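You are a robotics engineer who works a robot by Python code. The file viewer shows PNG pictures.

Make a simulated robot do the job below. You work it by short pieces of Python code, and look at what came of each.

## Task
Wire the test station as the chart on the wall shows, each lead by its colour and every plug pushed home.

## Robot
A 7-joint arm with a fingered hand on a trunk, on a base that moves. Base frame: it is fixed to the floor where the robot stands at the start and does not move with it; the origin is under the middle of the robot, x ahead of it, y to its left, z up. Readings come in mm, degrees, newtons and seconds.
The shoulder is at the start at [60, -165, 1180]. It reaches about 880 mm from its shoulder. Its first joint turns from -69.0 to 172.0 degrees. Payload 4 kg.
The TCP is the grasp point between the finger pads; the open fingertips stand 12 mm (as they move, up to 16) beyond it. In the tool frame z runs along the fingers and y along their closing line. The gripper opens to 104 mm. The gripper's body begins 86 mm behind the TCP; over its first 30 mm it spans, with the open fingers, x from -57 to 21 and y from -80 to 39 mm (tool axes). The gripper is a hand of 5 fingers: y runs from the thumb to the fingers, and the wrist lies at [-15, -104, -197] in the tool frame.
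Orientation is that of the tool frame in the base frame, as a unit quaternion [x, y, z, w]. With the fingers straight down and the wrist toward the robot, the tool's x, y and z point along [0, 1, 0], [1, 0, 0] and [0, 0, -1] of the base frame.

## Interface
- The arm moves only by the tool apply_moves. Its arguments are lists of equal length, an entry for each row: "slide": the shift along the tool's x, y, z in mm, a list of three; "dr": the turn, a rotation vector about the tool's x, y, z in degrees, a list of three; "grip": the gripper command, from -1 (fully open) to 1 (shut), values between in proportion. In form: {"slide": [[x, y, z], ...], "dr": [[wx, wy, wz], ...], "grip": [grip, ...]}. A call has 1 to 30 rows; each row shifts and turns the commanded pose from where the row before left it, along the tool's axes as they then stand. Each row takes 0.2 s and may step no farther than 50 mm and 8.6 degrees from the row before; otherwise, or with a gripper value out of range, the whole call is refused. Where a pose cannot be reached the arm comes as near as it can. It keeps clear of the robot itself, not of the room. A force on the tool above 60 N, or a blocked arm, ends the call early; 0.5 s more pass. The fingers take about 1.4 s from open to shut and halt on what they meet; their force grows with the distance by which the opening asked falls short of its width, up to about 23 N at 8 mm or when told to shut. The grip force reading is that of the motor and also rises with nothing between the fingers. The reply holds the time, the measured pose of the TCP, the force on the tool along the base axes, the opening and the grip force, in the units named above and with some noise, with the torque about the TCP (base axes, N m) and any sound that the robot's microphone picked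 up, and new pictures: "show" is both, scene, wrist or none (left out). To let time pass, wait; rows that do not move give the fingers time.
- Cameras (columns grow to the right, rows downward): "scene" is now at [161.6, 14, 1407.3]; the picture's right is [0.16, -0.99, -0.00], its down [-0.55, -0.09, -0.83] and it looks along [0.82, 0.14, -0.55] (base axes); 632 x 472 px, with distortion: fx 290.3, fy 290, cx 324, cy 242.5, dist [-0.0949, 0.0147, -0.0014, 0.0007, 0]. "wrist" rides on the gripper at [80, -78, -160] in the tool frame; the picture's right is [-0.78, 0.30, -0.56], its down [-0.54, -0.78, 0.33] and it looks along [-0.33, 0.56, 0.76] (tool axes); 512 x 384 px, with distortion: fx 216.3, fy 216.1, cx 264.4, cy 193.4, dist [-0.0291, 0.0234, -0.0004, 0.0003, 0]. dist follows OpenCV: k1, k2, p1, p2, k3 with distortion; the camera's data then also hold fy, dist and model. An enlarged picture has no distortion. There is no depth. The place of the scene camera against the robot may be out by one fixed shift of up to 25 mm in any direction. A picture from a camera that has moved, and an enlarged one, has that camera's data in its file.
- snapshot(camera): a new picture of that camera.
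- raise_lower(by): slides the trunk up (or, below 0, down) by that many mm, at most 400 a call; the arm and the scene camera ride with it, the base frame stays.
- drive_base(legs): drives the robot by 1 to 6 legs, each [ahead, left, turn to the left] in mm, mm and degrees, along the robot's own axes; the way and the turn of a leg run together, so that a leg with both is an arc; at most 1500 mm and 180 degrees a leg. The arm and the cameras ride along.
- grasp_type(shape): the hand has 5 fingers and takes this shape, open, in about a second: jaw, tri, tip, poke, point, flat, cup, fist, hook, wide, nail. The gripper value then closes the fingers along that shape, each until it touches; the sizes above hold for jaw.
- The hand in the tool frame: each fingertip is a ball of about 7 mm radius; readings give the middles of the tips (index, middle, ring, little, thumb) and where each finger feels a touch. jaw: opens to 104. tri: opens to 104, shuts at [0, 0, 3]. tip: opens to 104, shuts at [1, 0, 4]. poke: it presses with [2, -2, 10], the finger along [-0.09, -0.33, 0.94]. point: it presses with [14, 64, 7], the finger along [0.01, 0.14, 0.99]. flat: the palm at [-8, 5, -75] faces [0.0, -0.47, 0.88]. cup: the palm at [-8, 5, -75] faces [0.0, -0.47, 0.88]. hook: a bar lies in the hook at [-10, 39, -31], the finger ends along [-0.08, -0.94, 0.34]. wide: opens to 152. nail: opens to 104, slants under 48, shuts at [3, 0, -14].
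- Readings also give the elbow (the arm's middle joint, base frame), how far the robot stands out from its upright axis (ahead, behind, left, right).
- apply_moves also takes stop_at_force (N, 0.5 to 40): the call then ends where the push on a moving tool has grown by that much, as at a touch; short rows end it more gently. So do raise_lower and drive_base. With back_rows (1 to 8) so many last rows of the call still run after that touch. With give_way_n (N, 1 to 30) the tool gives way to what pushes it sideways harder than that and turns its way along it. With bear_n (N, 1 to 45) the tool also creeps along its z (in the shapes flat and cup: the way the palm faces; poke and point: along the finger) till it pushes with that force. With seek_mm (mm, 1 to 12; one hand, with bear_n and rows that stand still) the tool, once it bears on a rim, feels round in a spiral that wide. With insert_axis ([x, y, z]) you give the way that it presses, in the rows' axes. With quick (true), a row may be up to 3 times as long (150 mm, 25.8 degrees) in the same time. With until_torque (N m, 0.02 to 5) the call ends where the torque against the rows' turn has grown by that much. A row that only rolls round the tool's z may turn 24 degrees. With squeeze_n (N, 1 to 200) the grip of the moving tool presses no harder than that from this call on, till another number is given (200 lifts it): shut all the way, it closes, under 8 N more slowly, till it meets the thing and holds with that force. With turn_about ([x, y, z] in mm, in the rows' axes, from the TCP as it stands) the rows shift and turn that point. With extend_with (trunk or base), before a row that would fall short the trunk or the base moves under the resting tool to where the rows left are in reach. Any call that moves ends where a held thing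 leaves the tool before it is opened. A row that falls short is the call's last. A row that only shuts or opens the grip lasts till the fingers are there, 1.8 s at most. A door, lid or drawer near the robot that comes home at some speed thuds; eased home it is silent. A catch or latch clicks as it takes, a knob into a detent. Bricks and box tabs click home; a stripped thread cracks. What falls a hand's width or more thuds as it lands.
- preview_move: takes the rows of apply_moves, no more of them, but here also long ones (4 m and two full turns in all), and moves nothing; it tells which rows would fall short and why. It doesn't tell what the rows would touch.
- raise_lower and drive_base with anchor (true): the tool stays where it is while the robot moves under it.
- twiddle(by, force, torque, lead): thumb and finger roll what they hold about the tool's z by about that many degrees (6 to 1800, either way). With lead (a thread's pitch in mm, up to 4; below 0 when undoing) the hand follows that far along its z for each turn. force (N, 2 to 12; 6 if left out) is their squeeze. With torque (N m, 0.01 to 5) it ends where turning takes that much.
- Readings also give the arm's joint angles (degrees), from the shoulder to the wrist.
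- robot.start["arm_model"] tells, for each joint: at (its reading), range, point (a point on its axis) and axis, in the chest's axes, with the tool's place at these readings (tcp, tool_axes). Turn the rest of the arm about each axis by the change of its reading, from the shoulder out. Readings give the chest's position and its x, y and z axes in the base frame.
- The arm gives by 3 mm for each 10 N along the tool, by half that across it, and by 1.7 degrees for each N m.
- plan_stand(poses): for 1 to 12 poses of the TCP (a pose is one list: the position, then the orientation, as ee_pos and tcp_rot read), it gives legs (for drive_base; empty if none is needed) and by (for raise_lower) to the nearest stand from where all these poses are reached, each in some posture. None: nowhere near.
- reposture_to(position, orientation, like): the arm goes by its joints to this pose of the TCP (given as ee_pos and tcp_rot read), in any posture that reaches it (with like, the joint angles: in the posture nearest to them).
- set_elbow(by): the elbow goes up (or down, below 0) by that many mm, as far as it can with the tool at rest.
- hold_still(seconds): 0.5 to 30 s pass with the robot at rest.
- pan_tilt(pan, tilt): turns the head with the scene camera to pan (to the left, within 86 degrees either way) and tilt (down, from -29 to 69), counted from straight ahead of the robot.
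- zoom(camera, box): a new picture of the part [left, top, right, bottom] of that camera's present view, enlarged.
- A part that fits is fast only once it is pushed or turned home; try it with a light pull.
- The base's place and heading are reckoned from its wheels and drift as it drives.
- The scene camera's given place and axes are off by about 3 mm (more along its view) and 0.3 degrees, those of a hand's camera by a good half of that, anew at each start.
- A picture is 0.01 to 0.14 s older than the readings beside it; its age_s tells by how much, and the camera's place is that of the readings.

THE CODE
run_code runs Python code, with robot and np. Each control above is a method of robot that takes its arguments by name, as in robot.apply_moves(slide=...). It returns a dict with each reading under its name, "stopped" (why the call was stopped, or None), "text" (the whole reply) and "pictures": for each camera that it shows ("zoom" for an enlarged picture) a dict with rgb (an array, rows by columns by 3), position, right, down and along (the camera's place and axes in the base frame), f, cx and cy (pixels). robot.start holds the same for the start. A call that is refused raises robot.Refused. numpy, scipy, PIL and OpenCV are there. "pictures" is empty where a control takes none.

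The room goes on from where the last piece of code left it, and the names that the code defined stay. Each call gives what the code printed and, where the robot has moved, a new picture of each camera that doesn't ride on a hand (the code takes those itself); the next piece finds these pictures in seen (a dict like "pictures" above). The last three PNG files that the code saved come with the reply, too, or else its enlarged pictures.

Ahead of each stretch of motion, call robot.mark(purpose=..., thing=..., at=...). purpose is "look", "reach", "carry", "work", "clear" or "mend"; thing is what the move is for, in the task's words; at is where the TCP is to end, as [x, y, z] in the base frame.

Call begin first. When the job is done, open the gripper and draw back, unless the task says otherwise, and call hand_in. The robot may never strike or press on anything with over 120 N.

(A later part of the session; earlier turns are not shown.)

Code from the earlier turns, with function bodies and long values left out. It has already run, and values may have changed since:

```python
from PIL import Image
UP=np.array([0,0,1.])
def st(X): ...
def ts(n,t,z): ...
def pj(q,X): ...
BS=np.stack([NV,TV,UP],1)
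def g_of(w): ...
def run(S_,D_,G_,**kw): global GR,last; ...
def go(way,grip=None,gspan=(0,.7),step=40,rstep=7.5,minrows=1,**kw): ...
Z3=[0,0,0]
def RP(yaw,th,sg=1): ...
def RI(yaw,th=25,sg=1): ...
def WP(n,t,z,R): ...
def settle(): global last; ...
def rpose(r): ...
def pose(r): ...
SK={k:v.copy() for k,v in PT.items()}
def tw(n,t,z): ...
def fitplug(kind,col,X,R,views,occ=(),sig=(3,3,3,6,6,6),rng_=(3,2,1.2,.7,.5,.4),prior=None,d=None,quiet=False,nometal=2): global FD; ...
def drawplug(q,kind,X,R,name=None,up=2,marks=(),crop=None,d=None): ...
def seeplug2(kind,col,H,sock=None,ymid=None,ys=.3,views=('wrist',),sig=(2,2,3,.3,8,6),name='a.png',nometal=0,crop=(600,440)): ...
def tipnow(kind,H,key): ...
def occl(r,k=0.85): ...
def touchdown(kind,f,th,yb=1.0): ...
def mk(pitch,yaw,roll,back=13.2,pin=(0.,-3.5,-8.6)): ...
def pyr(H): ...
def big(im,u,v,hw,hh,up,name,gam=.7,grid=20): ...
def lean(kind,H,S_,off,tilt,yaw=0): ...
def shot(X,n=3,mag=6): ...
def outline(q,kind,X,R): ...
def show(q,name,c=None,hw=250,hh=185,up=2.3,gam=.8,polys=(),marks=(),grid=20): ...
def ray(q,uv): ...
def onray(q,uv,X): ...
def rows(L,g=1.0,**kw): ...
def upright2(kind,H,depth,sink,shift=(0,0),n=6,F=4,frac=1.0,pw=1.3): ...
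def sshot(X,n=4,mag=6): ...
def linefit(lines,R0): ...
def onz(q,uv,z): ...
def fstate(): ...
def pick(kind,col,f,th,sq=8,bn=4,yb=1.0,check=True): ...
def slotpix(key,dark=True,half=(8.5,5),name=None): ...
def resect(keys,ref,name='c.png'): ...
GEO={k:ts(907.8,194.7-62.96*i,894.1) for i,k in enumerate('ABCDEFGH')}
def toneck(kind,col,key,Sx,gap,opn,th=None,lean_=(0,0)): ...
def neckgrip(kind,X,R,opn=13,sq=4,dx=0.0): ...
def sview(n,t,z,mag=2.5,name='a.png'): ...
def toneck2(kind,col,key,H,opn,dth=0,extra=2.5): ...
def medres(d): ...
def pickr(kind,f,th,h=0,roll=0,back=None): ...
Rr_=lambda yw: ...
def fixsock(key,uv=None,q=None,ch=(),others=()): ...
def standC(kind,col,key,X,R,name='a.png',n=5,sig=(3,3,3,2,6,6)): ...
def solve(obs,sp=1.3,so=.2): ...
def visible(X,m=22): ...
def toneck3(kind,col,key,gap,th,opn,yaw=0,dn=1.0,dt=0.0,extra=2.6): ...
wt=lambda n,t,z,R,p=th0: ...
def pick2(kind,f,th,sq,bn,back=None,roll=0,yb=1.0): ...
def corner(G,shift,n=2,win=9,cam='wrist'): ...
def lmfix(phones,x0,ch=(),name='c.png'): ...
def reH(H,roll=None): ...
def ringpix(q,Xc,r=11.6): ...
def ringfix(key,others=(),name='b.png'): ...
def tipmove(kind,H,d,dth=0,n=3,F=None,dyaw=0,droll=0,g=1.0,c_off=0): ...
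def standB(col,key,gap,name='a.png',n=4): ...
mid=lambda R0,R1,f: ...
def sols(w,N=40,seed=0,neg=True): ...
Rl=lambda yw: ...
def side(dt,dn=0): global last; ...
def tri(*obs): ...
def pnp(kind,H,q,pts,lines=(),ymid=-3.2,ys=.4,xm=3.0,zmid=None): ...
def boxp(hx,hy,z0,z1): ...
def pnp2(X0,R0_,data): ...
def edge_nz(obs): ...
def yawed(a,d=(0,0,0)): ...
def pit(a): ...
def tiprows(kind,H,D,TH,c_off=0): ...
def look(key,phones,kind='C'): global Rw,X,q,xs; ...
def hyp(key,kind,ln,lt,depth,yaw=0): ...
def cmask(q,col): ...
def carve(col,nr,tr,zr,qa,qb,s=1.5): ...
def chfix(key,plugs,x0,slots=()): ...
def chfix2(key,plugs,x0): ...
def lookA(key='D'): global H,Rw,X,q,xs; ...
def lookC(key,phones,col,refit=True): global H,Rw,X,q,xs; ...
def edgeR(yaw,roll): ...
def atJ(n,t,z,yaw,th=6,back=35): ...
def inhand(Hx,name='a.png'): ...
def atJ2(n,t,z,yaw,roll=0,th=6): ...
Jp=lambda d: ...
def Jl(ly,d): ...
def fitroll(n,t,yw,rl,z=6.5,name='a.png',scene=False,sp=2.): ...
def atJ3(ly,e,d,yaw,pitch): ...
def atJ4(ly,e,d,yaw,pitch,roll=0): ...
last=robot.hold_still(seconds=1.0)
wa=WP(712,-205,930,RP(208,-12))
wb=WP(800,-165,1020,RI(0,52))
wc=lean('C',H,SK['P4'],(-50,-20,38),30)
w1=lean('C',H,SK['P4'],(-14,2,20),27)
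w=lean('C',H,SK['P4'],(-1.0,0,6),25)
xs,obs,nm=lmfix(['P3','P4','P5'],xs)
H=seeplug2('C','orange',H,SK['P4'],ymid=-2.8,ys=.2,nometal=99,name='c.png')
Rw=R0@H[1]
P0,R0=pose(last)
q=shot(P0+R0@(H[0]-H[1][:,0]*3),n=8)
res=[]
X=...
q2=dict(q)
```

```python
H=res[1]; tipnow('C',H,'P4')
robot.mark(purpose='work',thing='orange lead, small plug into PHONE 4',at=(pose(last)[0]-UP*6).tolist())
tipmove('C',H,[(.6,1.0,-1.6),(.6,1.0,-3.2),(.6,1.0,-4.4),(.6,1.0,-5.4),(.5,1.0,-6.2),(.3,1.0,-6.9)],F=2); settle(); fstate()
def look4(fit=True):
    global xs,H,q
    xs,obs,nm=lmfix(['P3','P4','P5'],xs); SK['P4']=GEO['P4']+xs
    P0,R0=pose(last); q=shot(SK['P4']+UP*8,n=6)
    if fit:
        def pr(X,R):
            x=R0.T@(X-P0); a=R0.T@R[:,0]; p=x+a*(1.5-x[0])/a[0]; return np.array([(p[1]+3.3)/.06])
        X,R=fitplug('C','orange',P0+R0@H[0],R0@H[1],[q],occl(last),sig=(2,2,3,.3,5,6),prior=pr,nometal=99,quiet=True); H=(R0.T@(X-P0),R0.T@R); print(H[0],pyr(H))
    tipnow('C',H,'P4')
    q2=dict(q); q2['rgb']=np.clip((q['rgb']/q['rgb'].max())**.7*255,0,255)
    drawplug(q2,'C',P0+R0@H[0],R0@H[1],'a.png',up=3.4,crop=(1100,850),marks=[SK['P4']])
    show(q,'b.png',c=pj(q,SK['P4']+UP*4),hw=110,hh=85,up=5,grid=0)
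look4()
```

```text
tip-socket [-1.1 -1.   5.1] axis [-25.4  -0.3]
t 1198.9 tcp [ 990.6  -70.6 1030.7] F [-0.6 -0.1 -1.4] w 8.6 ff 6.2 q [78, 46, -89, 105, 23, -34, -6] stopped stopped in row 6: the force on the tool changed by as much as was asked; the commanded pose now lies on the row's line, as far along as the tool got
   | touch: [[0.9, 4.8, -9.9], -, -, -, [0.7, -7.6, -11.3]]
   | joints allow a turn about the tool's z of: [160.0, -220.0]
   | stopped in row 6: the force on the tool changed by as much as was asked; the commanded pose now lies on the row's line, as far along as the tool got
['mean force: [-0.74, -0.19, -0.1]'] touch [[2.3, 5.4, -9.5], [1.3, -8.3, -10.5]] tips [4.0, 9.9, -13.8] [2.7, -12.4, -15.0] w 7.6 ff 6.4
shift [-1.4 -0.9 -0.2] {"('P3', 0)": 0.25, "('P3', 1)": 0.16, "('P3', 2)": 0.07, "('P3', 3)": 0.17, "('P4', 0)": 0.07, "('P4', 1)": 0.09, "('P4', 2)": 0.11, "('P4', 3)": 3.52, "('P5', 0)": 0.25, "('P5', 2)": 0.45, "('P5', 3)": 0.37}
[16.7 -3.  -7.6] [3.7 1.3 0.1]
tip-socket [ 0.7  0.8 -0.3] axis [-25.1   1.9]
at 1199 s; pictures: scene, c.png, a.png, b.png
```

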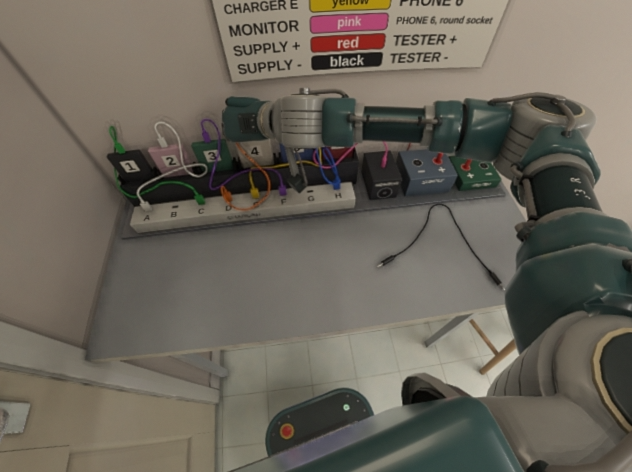

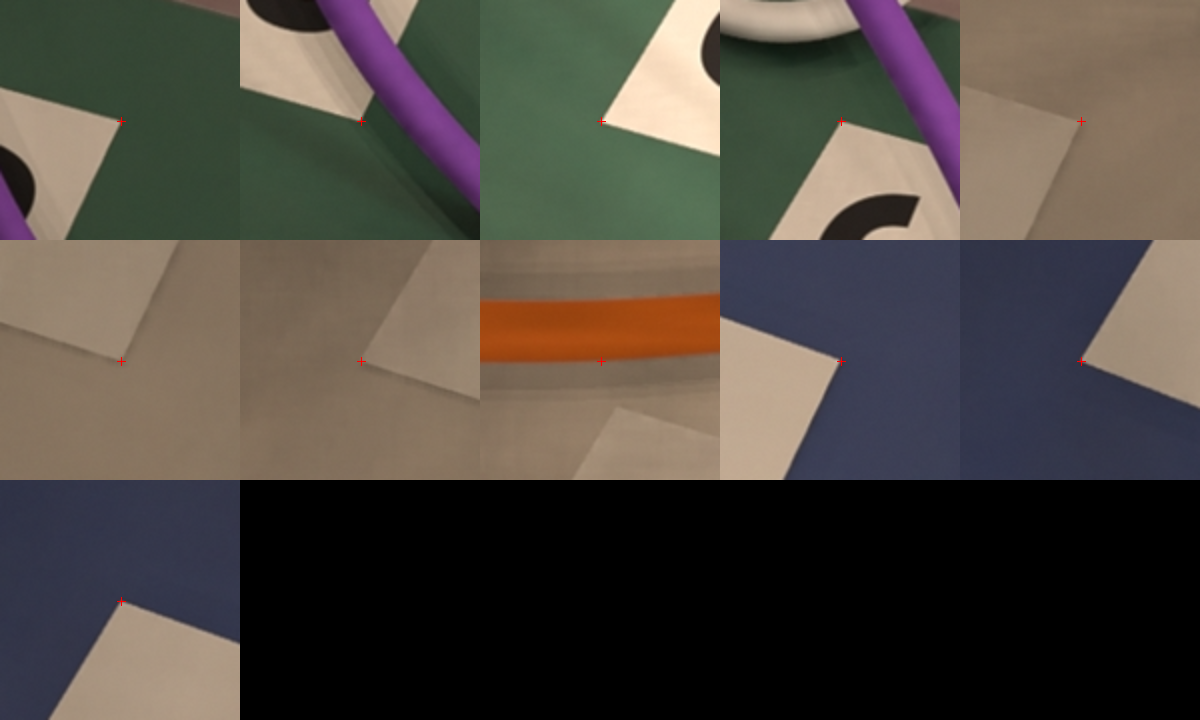

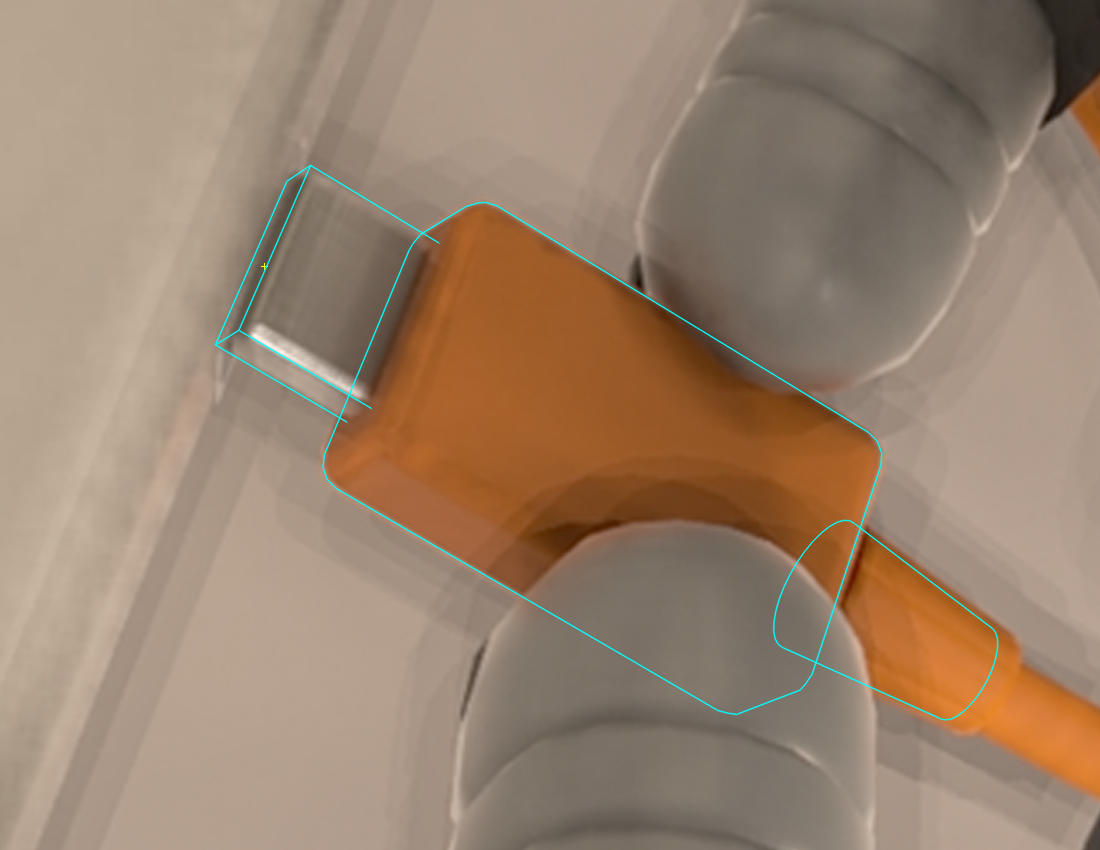

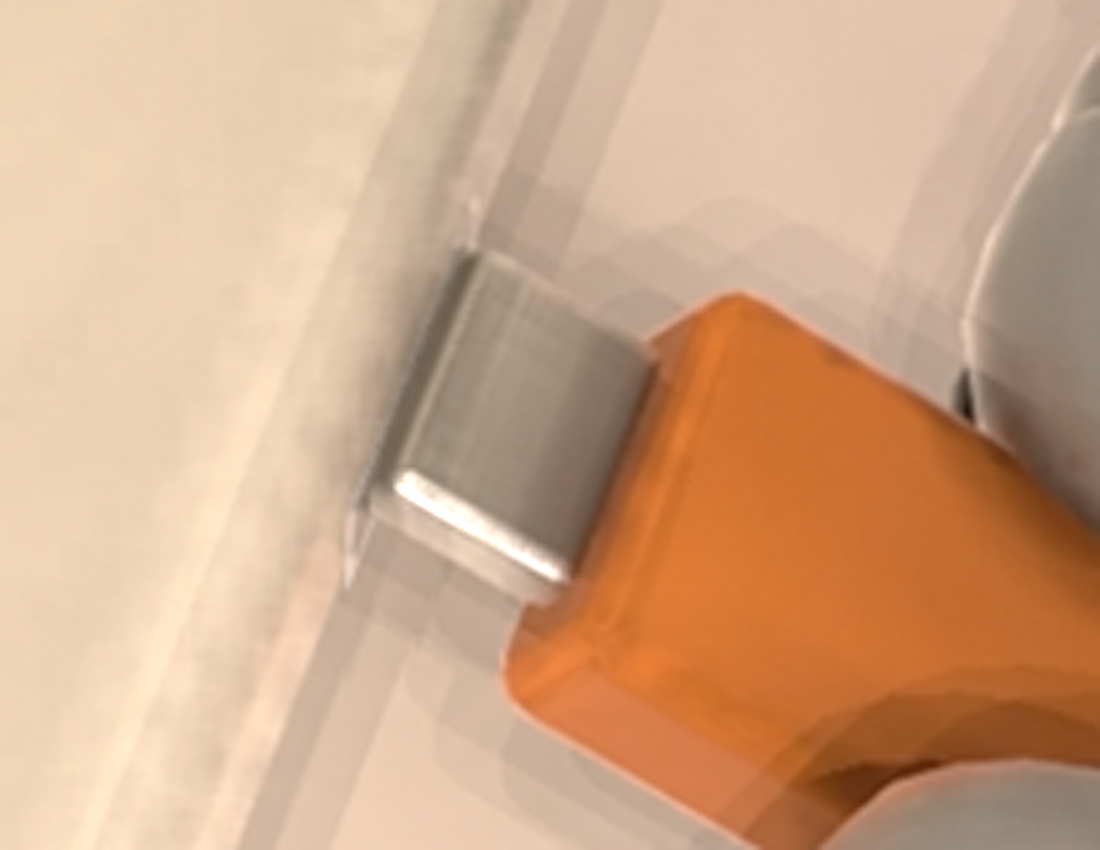

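```python
tipmove('C',H,[(-.4,-.3,-.6),(-.6,-.3,-1.2),(-.7,-.3,-1.8)],F=2.4); last=robot.hold_still(seconds=1.0); fstate(); look4()
```

```text
t 1200.8 tcp [ 990.6  -70.3 1030.5] F [-0.9  0.3 -0.3] w 7.7 ff 6.2 q [78, 45, -89, 105, 23, -35, -6] stopped stopped in row 3: the force on the tool changed by as much as was asked; the commanded pose now lies on the row's line, as far along as the tool got
   | touch: [[0.5, 5.1, -10.0], -, -, -, [1.2, -7.9, -9.8]]
   | joints allow a turn about the tool's z of: [160.0, -220.0]
   | stopped in row 3: the force on the tool changed by as much as was asked; the commanded pose now lies on the row's line, as far along as the tool got
['mean force: [-0.49, -0.41, -0.2]'] touch [[1.9, 4.4, -10.1], [3.0, -8.0, -10.6]] tips [4.0, 9.9, -13.8] [2.7, -12.4, -15.0] w 7.6 ff 6.6
shift [-1.5 -1.  -0.2] {"('P3', 0)": 0.29, "('P3', 1)": 0.2, "('P3', 2)": 0.08, "('P3', 3)": 0.2, "('P4', 0)": 0.17, "('P4', 1)": 0.1, "('P4', 2)": 0.15, "('P4', 3)": 3.49, "('P5', 0)": 0.24, "('P5', 2)": 0.41, "('P5', 3)": 0.35}
[16.5 -3.1 -7. ] [4.6 0.7 0.1]
tip-socket [ 1.1  1.  -0.7] axis [-24.3   1.4]
at 1202 s; pictures: scene, c.png, a.png, b.png
```

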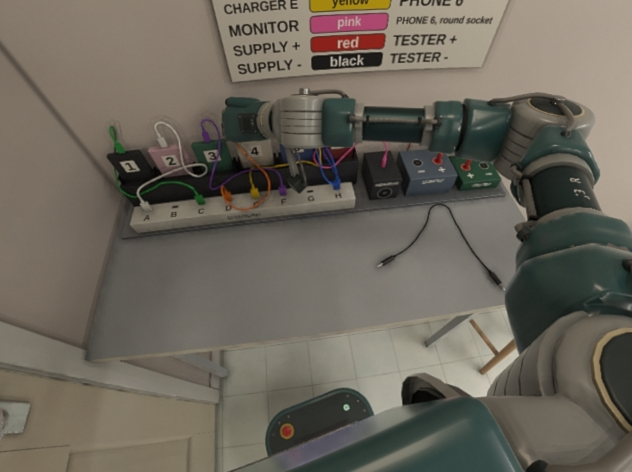

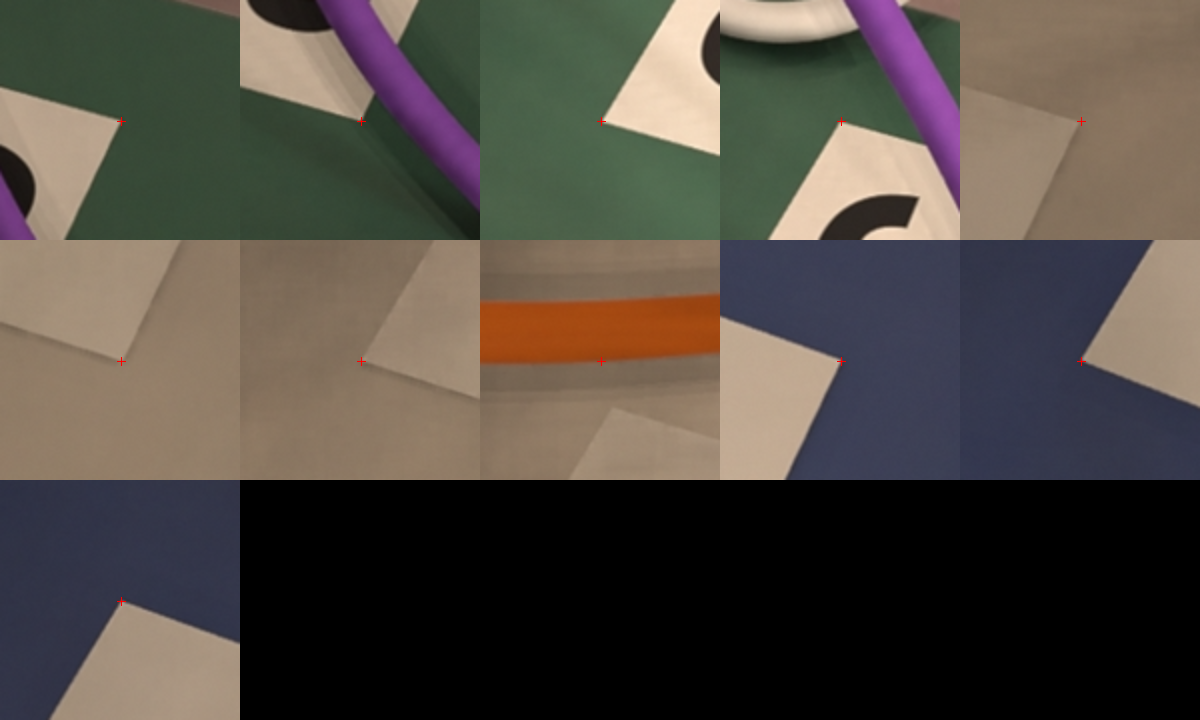

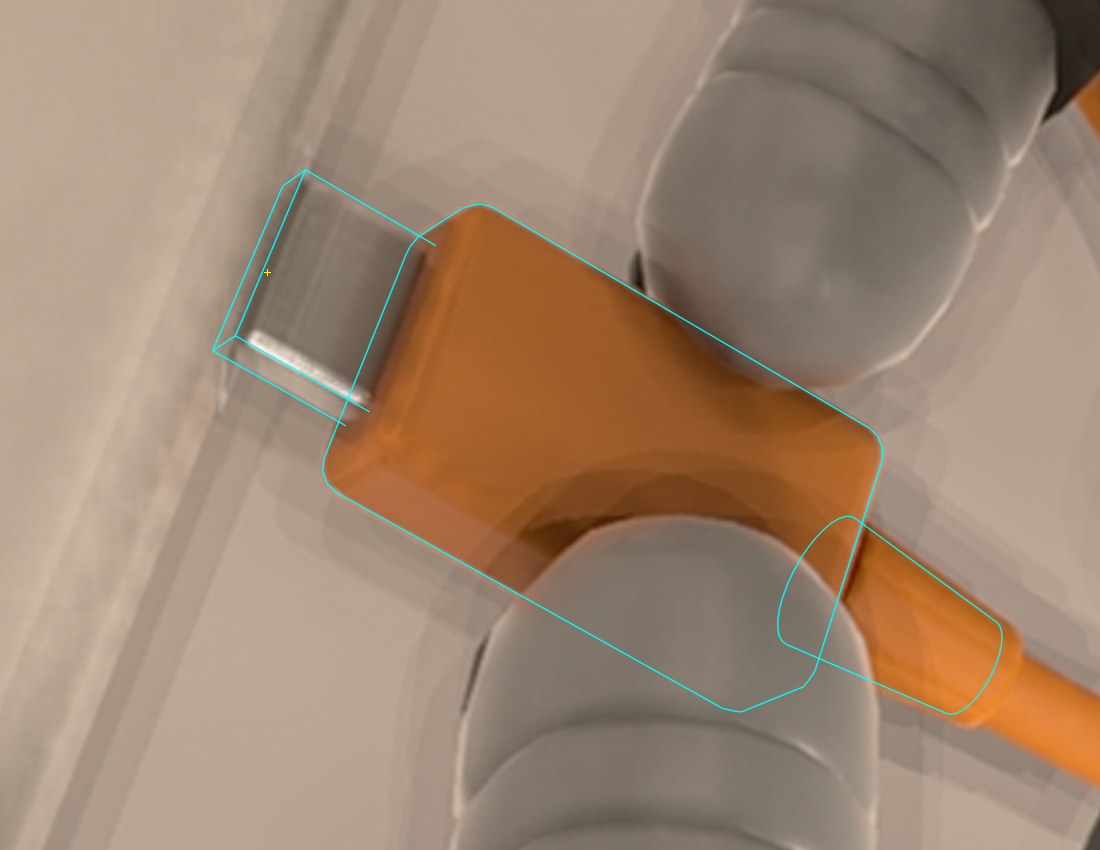

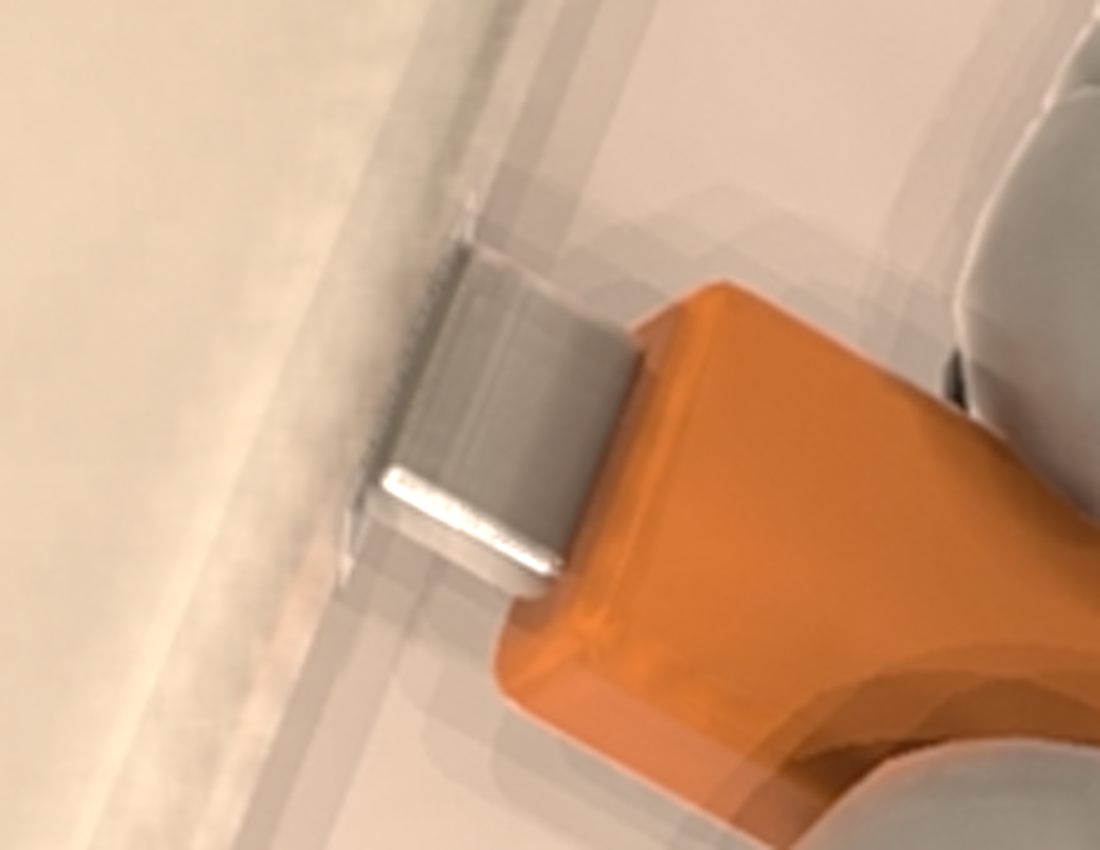

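```python
tipmove('C',H,[(-.4,-.3,-.4),(-.6,-.5,-.7),(-.7,-.5,-.9),(-.7,-.5,-1.1),(-.7,-.5,-1.3),(-.7,-.5,-1.5)],dth=-20,F=3.2); last=robot.hold_still(seconds=1.0); fstate(); look4()
```

```text
t 1203.5 tcp [ 983.2  -72.  1034.4] F [-0.1  0.   1.6] w 7.3 ff 6.5 q [60, 45, -78, 109, -15, -36, 2] stopped None
   | touch: [[0.5, 5.2, -8.8], -, -, -, [0.0, -8.1, -8.7]]
   | joints allow a turn about the tool's z of: [160.0, -220.0]
['mean force: [-0.28, 0.22, 2.01]'] touch [[1.1, 4.9, -8.7], [-0.3, -8.3, -7.7]] tips [4.0, 9.9, -13.8] [2.7, -12.4, -15.0] w 7.3 ff 6.7
shift [-0.4 -1.8 -0.3] {"('P3', 0)": 0.11, "('P3', 1)": 0.07, "('P3', 2)": 0.04, "('P3', 3)": 0.03, "('P4', 0)": 0.07, "('P4', 1)": 0.06, "('P4', 2)": 0.08, "('P4', 3)": 0.1, "('P5', 0)": 0.27, "('P5', 2)": 0.41, "('P5', 3)": 0.39}
[15.3 -2.6 -5.4] [7.5 2.9 0.2]
tip-socket [ 1.2  1.  -0.9] axis [-2.3  4. ]
at 1205 s; pictures: scene, c.png, a.png, b.png
```

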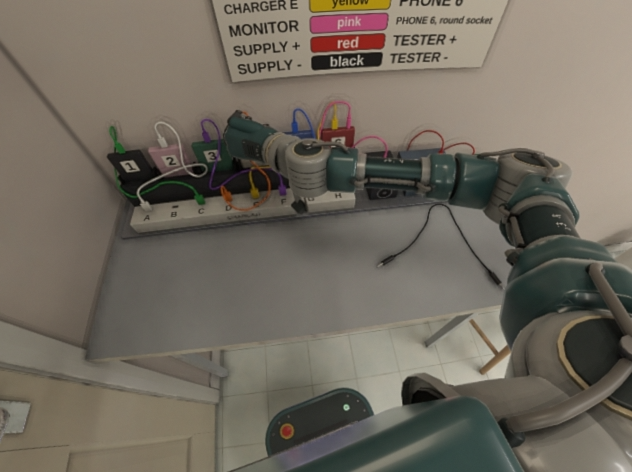

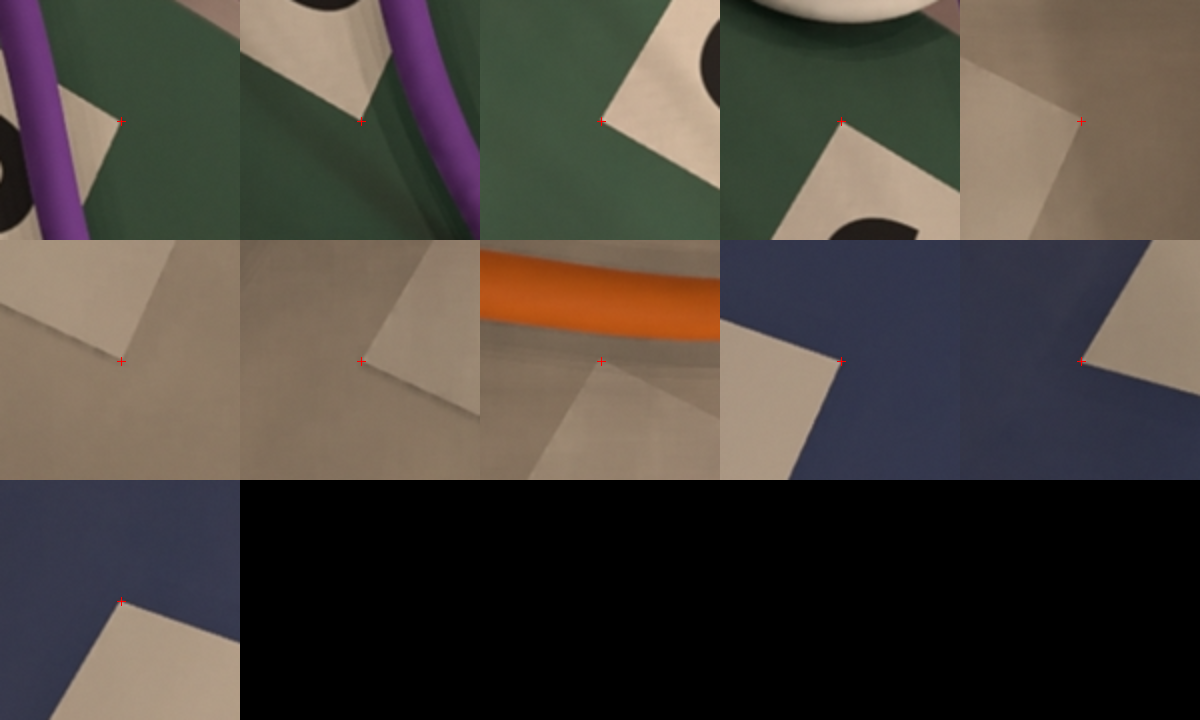

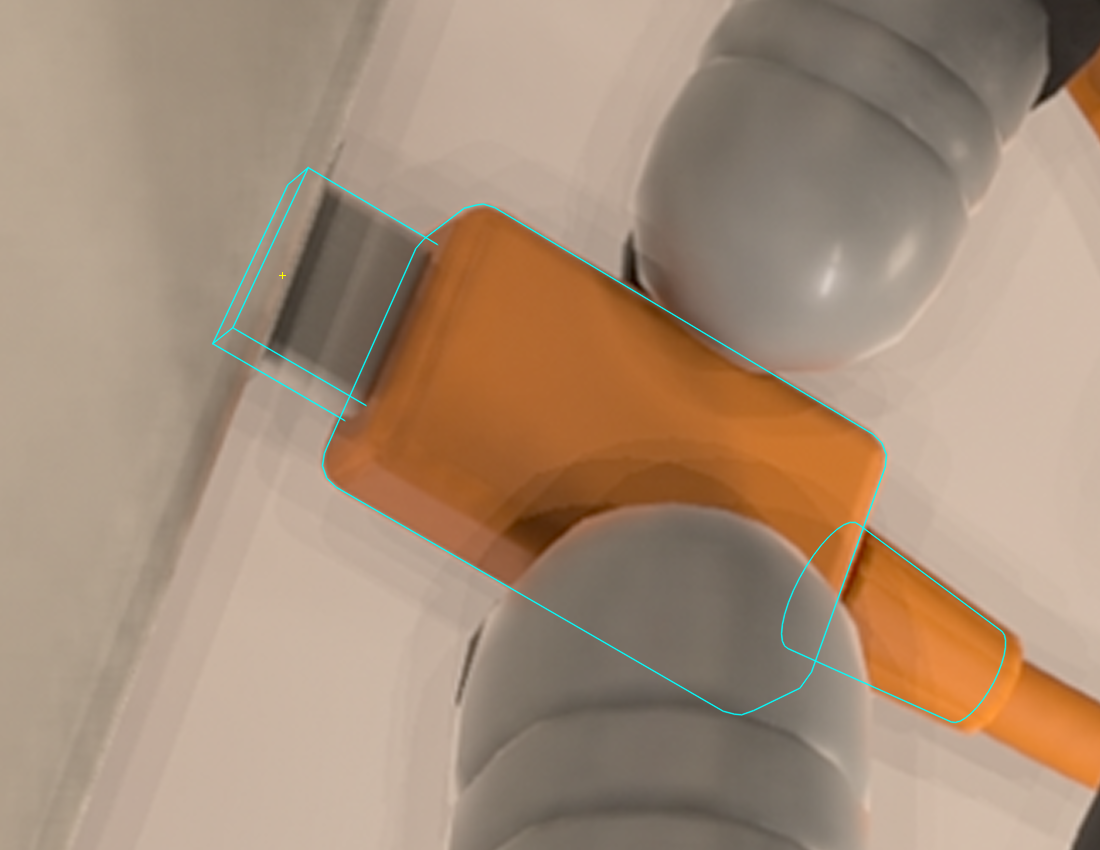

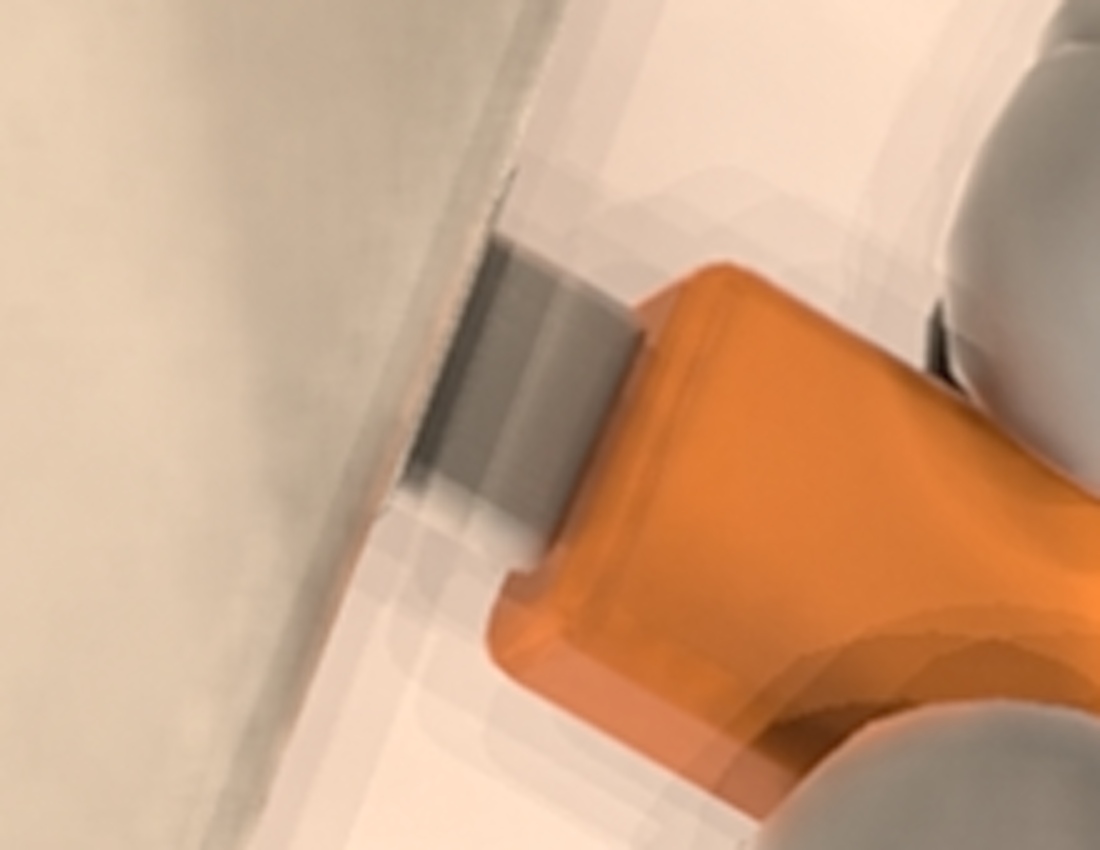

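```python
rows([(0,.1,-.5)]*4,stop_at_force=2.8); settle(); fstate(); look4()
```

```text
t 1205.6 tcp [ 984.1  -70.1 1034.4] F [-1.1  0.5  2.5] w 7.3 ff 6.8 q [60, 45, -78, 108, -15, -36, 2] stopped None
   | touch: [[-0.3, 5.0, -7.7], -, -, -, [0.3, -8.1, -7.8]]
   | joints allow a turn about the tool's z of: [160.0, -220.0]
['mean force: [-0.01, 0.29, 2.69]'] touch [[0.2, 5.0, -7.6], [0.4, -7.9, -8.1]] tips [3.8, 10.2, -12.5] [2.7, -12.4, -15.0] w 7.3 ff 6.3
shift [-0.5 -0.8  1.1] {"('P3', 0)": 0.11, "('P3', 1)": 0.05, "('P3', 2)": 0.03, "('P3', 3)": 0.05, "('P4', 0)": 0.18, "('P4', 1)": 0.05, "('P4', 2)": 0.04, "('P4', 3)": 0.31, "('P5', 0)": 0.27, "('P5', 3)": 0.37}
[14. -3. -6.] [2.1 1.2 0. ]
tip-socket [ 1.4  1.1 -1. ] axis [-7.5  2.3]
at 1206 s; pictures: scene, c.png, a.png, b.png
```

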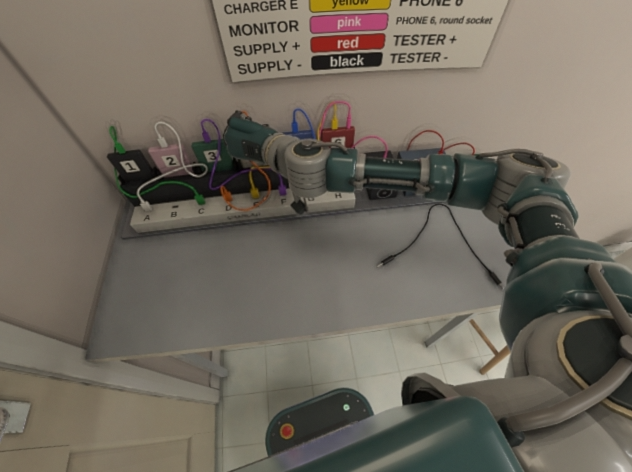

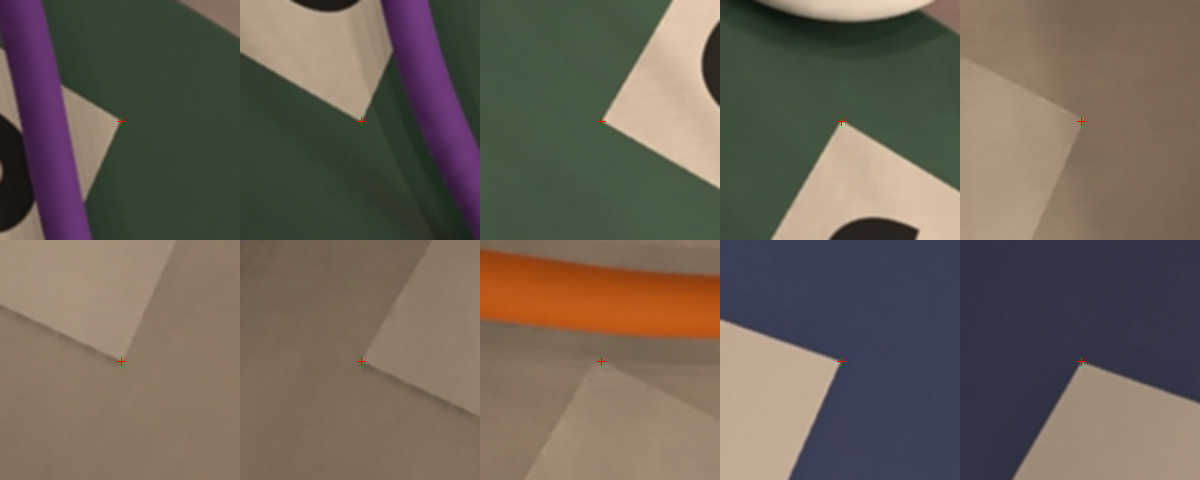

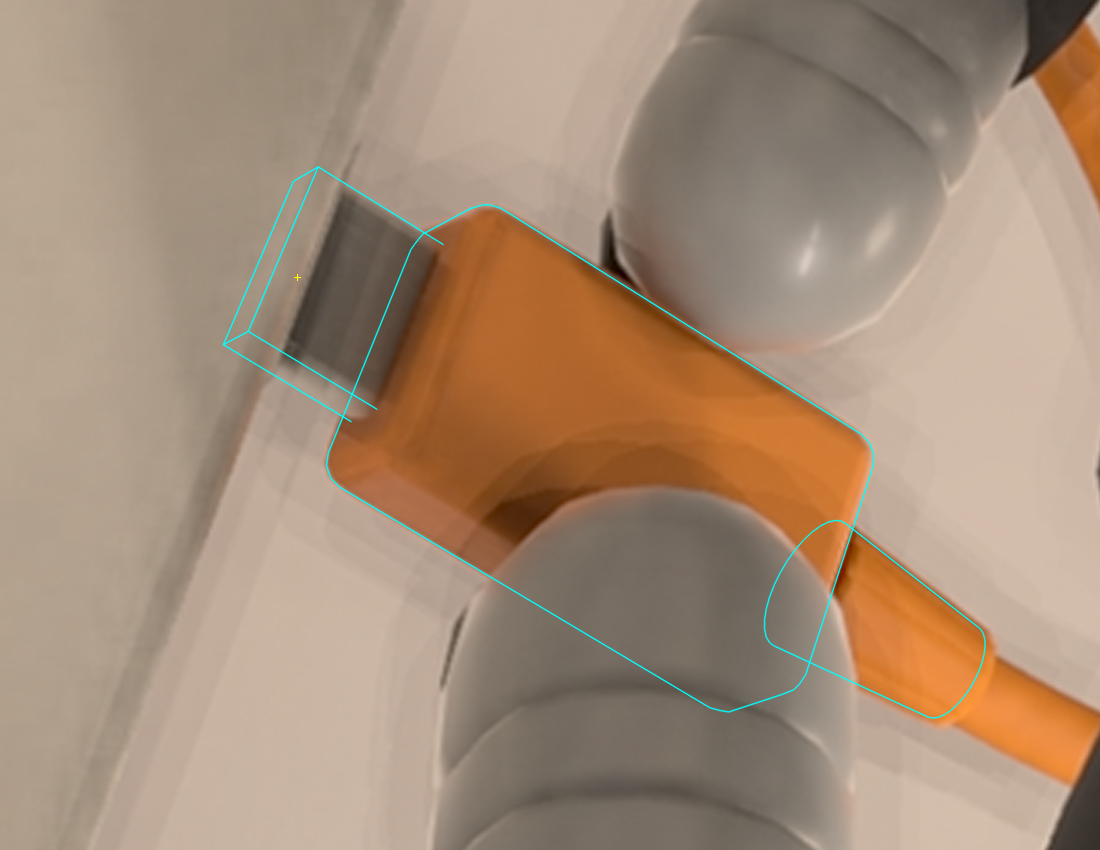

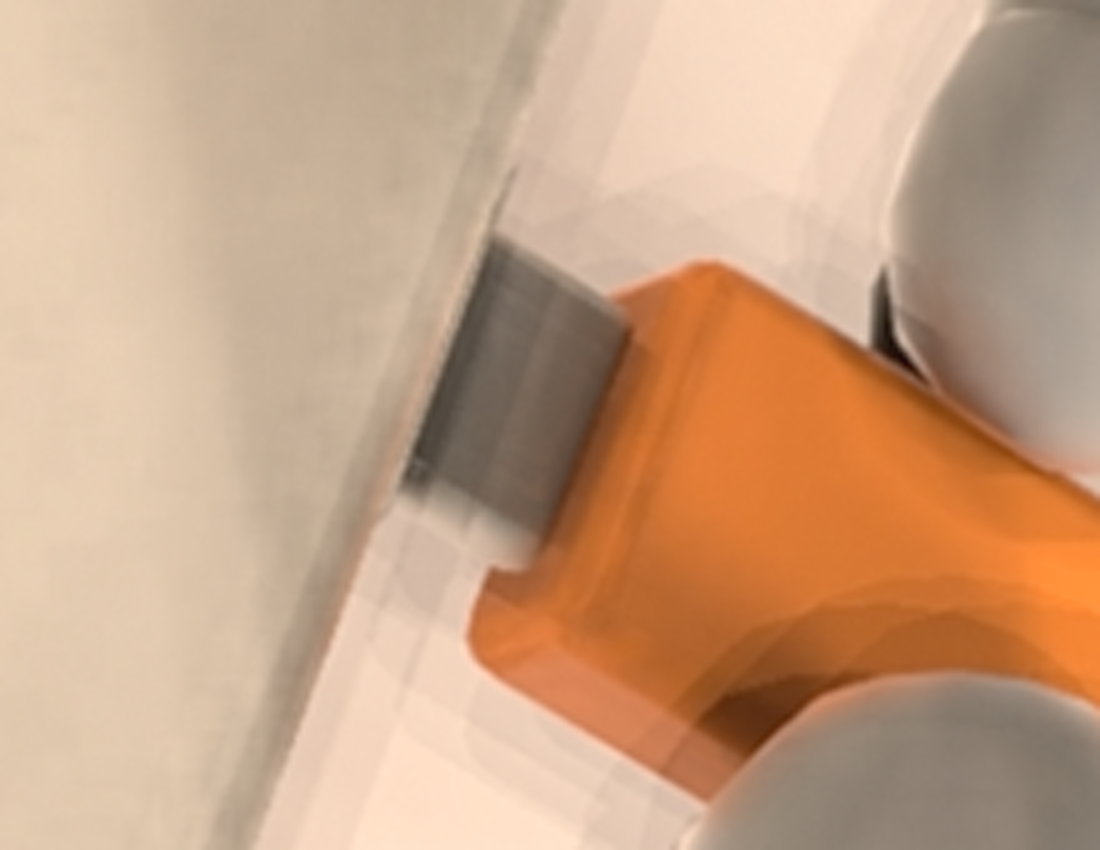

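```python
P0,R0=pose(last); robot.mark(purpose='reach',thing='neck of orange plug in PHONE 4',at=(P0+ts(3.5,-1,18.8)).tolist())
Rr=rpose(last)[1]; L=[(0,-.8,.8),(0.6,-.7,5),(1.0,0,7),(1.9,.3,6.0),(0,0,0)]
run([Rr.T@(BS@np.array(d,float)) for d in L],[Z3]*5,[g_of(11.5)]*4+[1.0],squeeze_n=4); settle(); fstate()
xs,obs,nm=lmfix(['P3','P4','P5'],xs); SK['P4']=GEO['P4']+xs
q=shot(SK['P4']+UP*16,n=5); show(q,'b.png',grid=0,marks=[SK['P4']])
```

```text
t 1208.6 tcp [ 986.3  -71.4 1050.5] F [-0.1  0.   0.1] w 0.3 ff 3.4 q [62, 46, -78, 109, -12, -37, 0] stopped None
   | joints allow a turn about the tool's z of: [160.0, -220.0]
['mean force: [0.25, -0.15, -0.15]'] touch [] tips [3.8, 3.2, -14.1] [2.0, -6.7, -14.9] w 0.3 ff 3.8
shift [-1.2 -1.3  0.3] {"('P3', 0)": 0.1, "('P3', 1)": 0.08, "('P3', 2)": 0.05, "('P3', 3)": 0.07, "('P4', 0)": 0.11, "('P4', 1)": 0.05, "('P4', 2)": 0.06, "('P4', 3)": 0.13, "('P5', 0)": 0.11, "('P5', 2)": 1.11, "('P5', 3)": 0.22}
at 1209 s; pictures: scene, c.png, b.png
```

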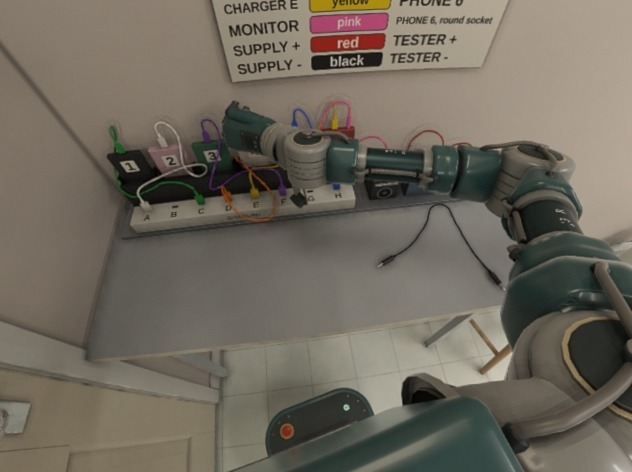

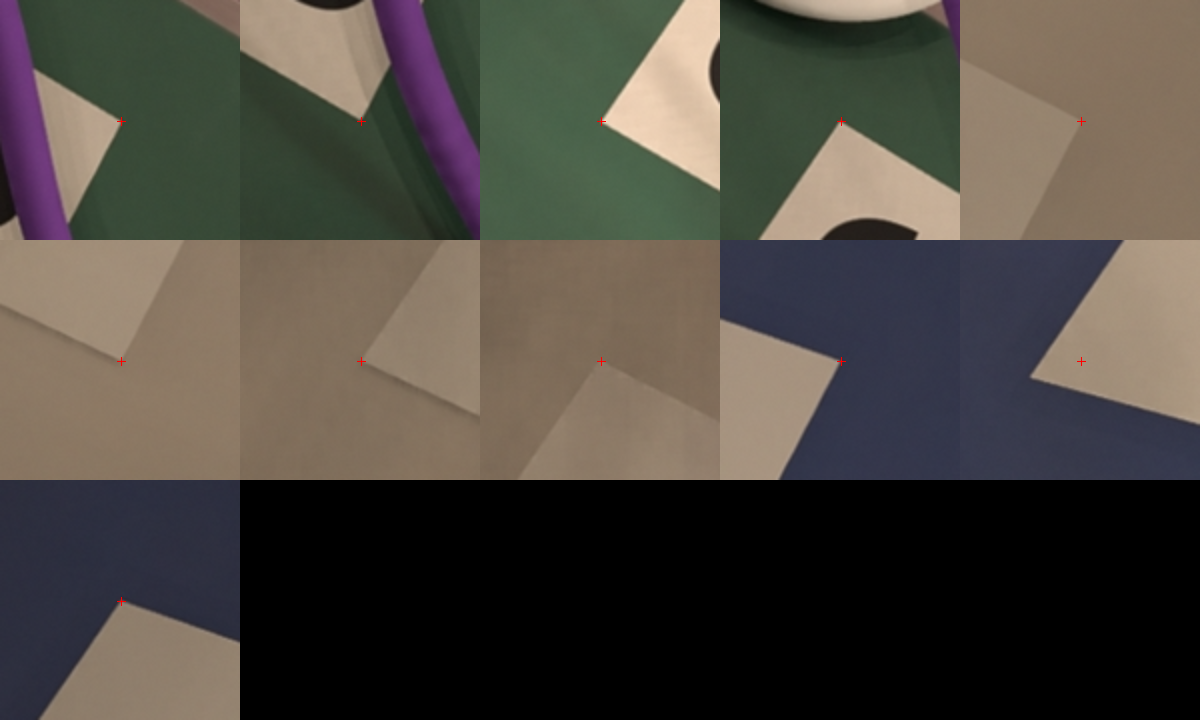

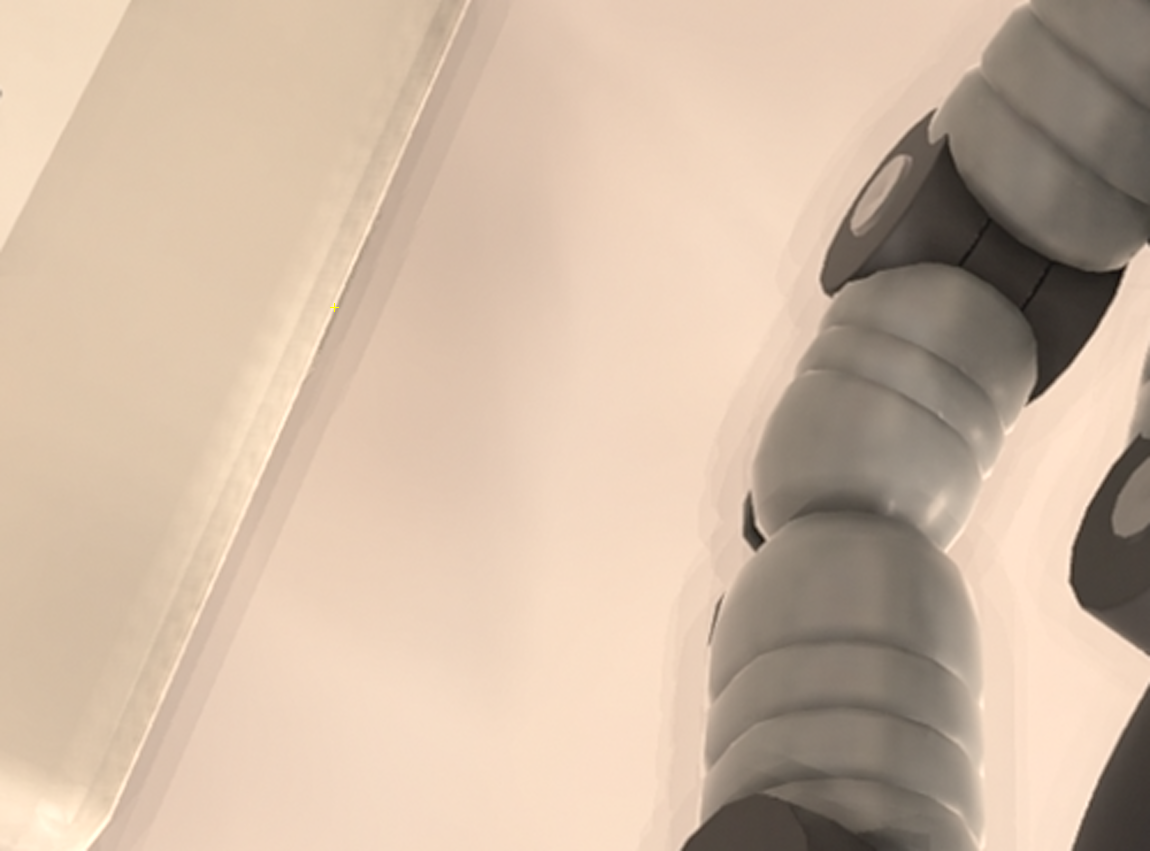

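```python
r=robot.snapshot(camera='wrist'); Image.fromarray(np.asarray(r['pictures']['wrist']['rgb'])).resize((1280,960),Image.BICUBIC).save('a.png')
show(sshot(ts(920,-40,970),mag=2.5),'b.png',grid=0)
q=shot(ts(975,-20,990),mag=2.2,n=3); show(q,'c.png',grid=0)
print(last['text'])
```

```text
clock: 1209.1
ee_pos: [968.3, 208.3, 1050.0]
tcp_rot: [-0.101, 0.759, 0.099, 0.636]
ft_force: [-0.4, 0.1, 0.3]
mean force: [0.25, -0.15, -0.15]
ft_torque: [0.02, 0.01, 0.0]
gripper_width: 0.3
finger_force: 3.8
shape: nail
fingertips: [[3.8, 3.2, -14.1], [-8.0, -4.0, -53.6], [-25.3, -6.6, -61.6], [-35.9, -7.8, -67.2], [2.0, -6.7, -14.9]]
joint angles: [62.2, 45.6, -78.2, 109.0, -11.6, -36.6, 0.3]
elbow: [792.1, -268.1, 1115.2]
trunk travel left (down, up): [-724.0, 186.0]
robot x, y, heading: [357.7, -54.8, 28.4]
stands out: [664.0, 240.0, 240.0, 468.0]
chest position: [357.3, -55.6, 1228.9]
chest axes: [[0.8799, 0.4752, -0.0026], [-0.4752, 0.8799, 0.0025], [0.0034, -0.0009, 1.0]]
head pan, tilt: [-20.1, 58.0]
at 1209 s; pictures: a.png, b.png, c.png
```

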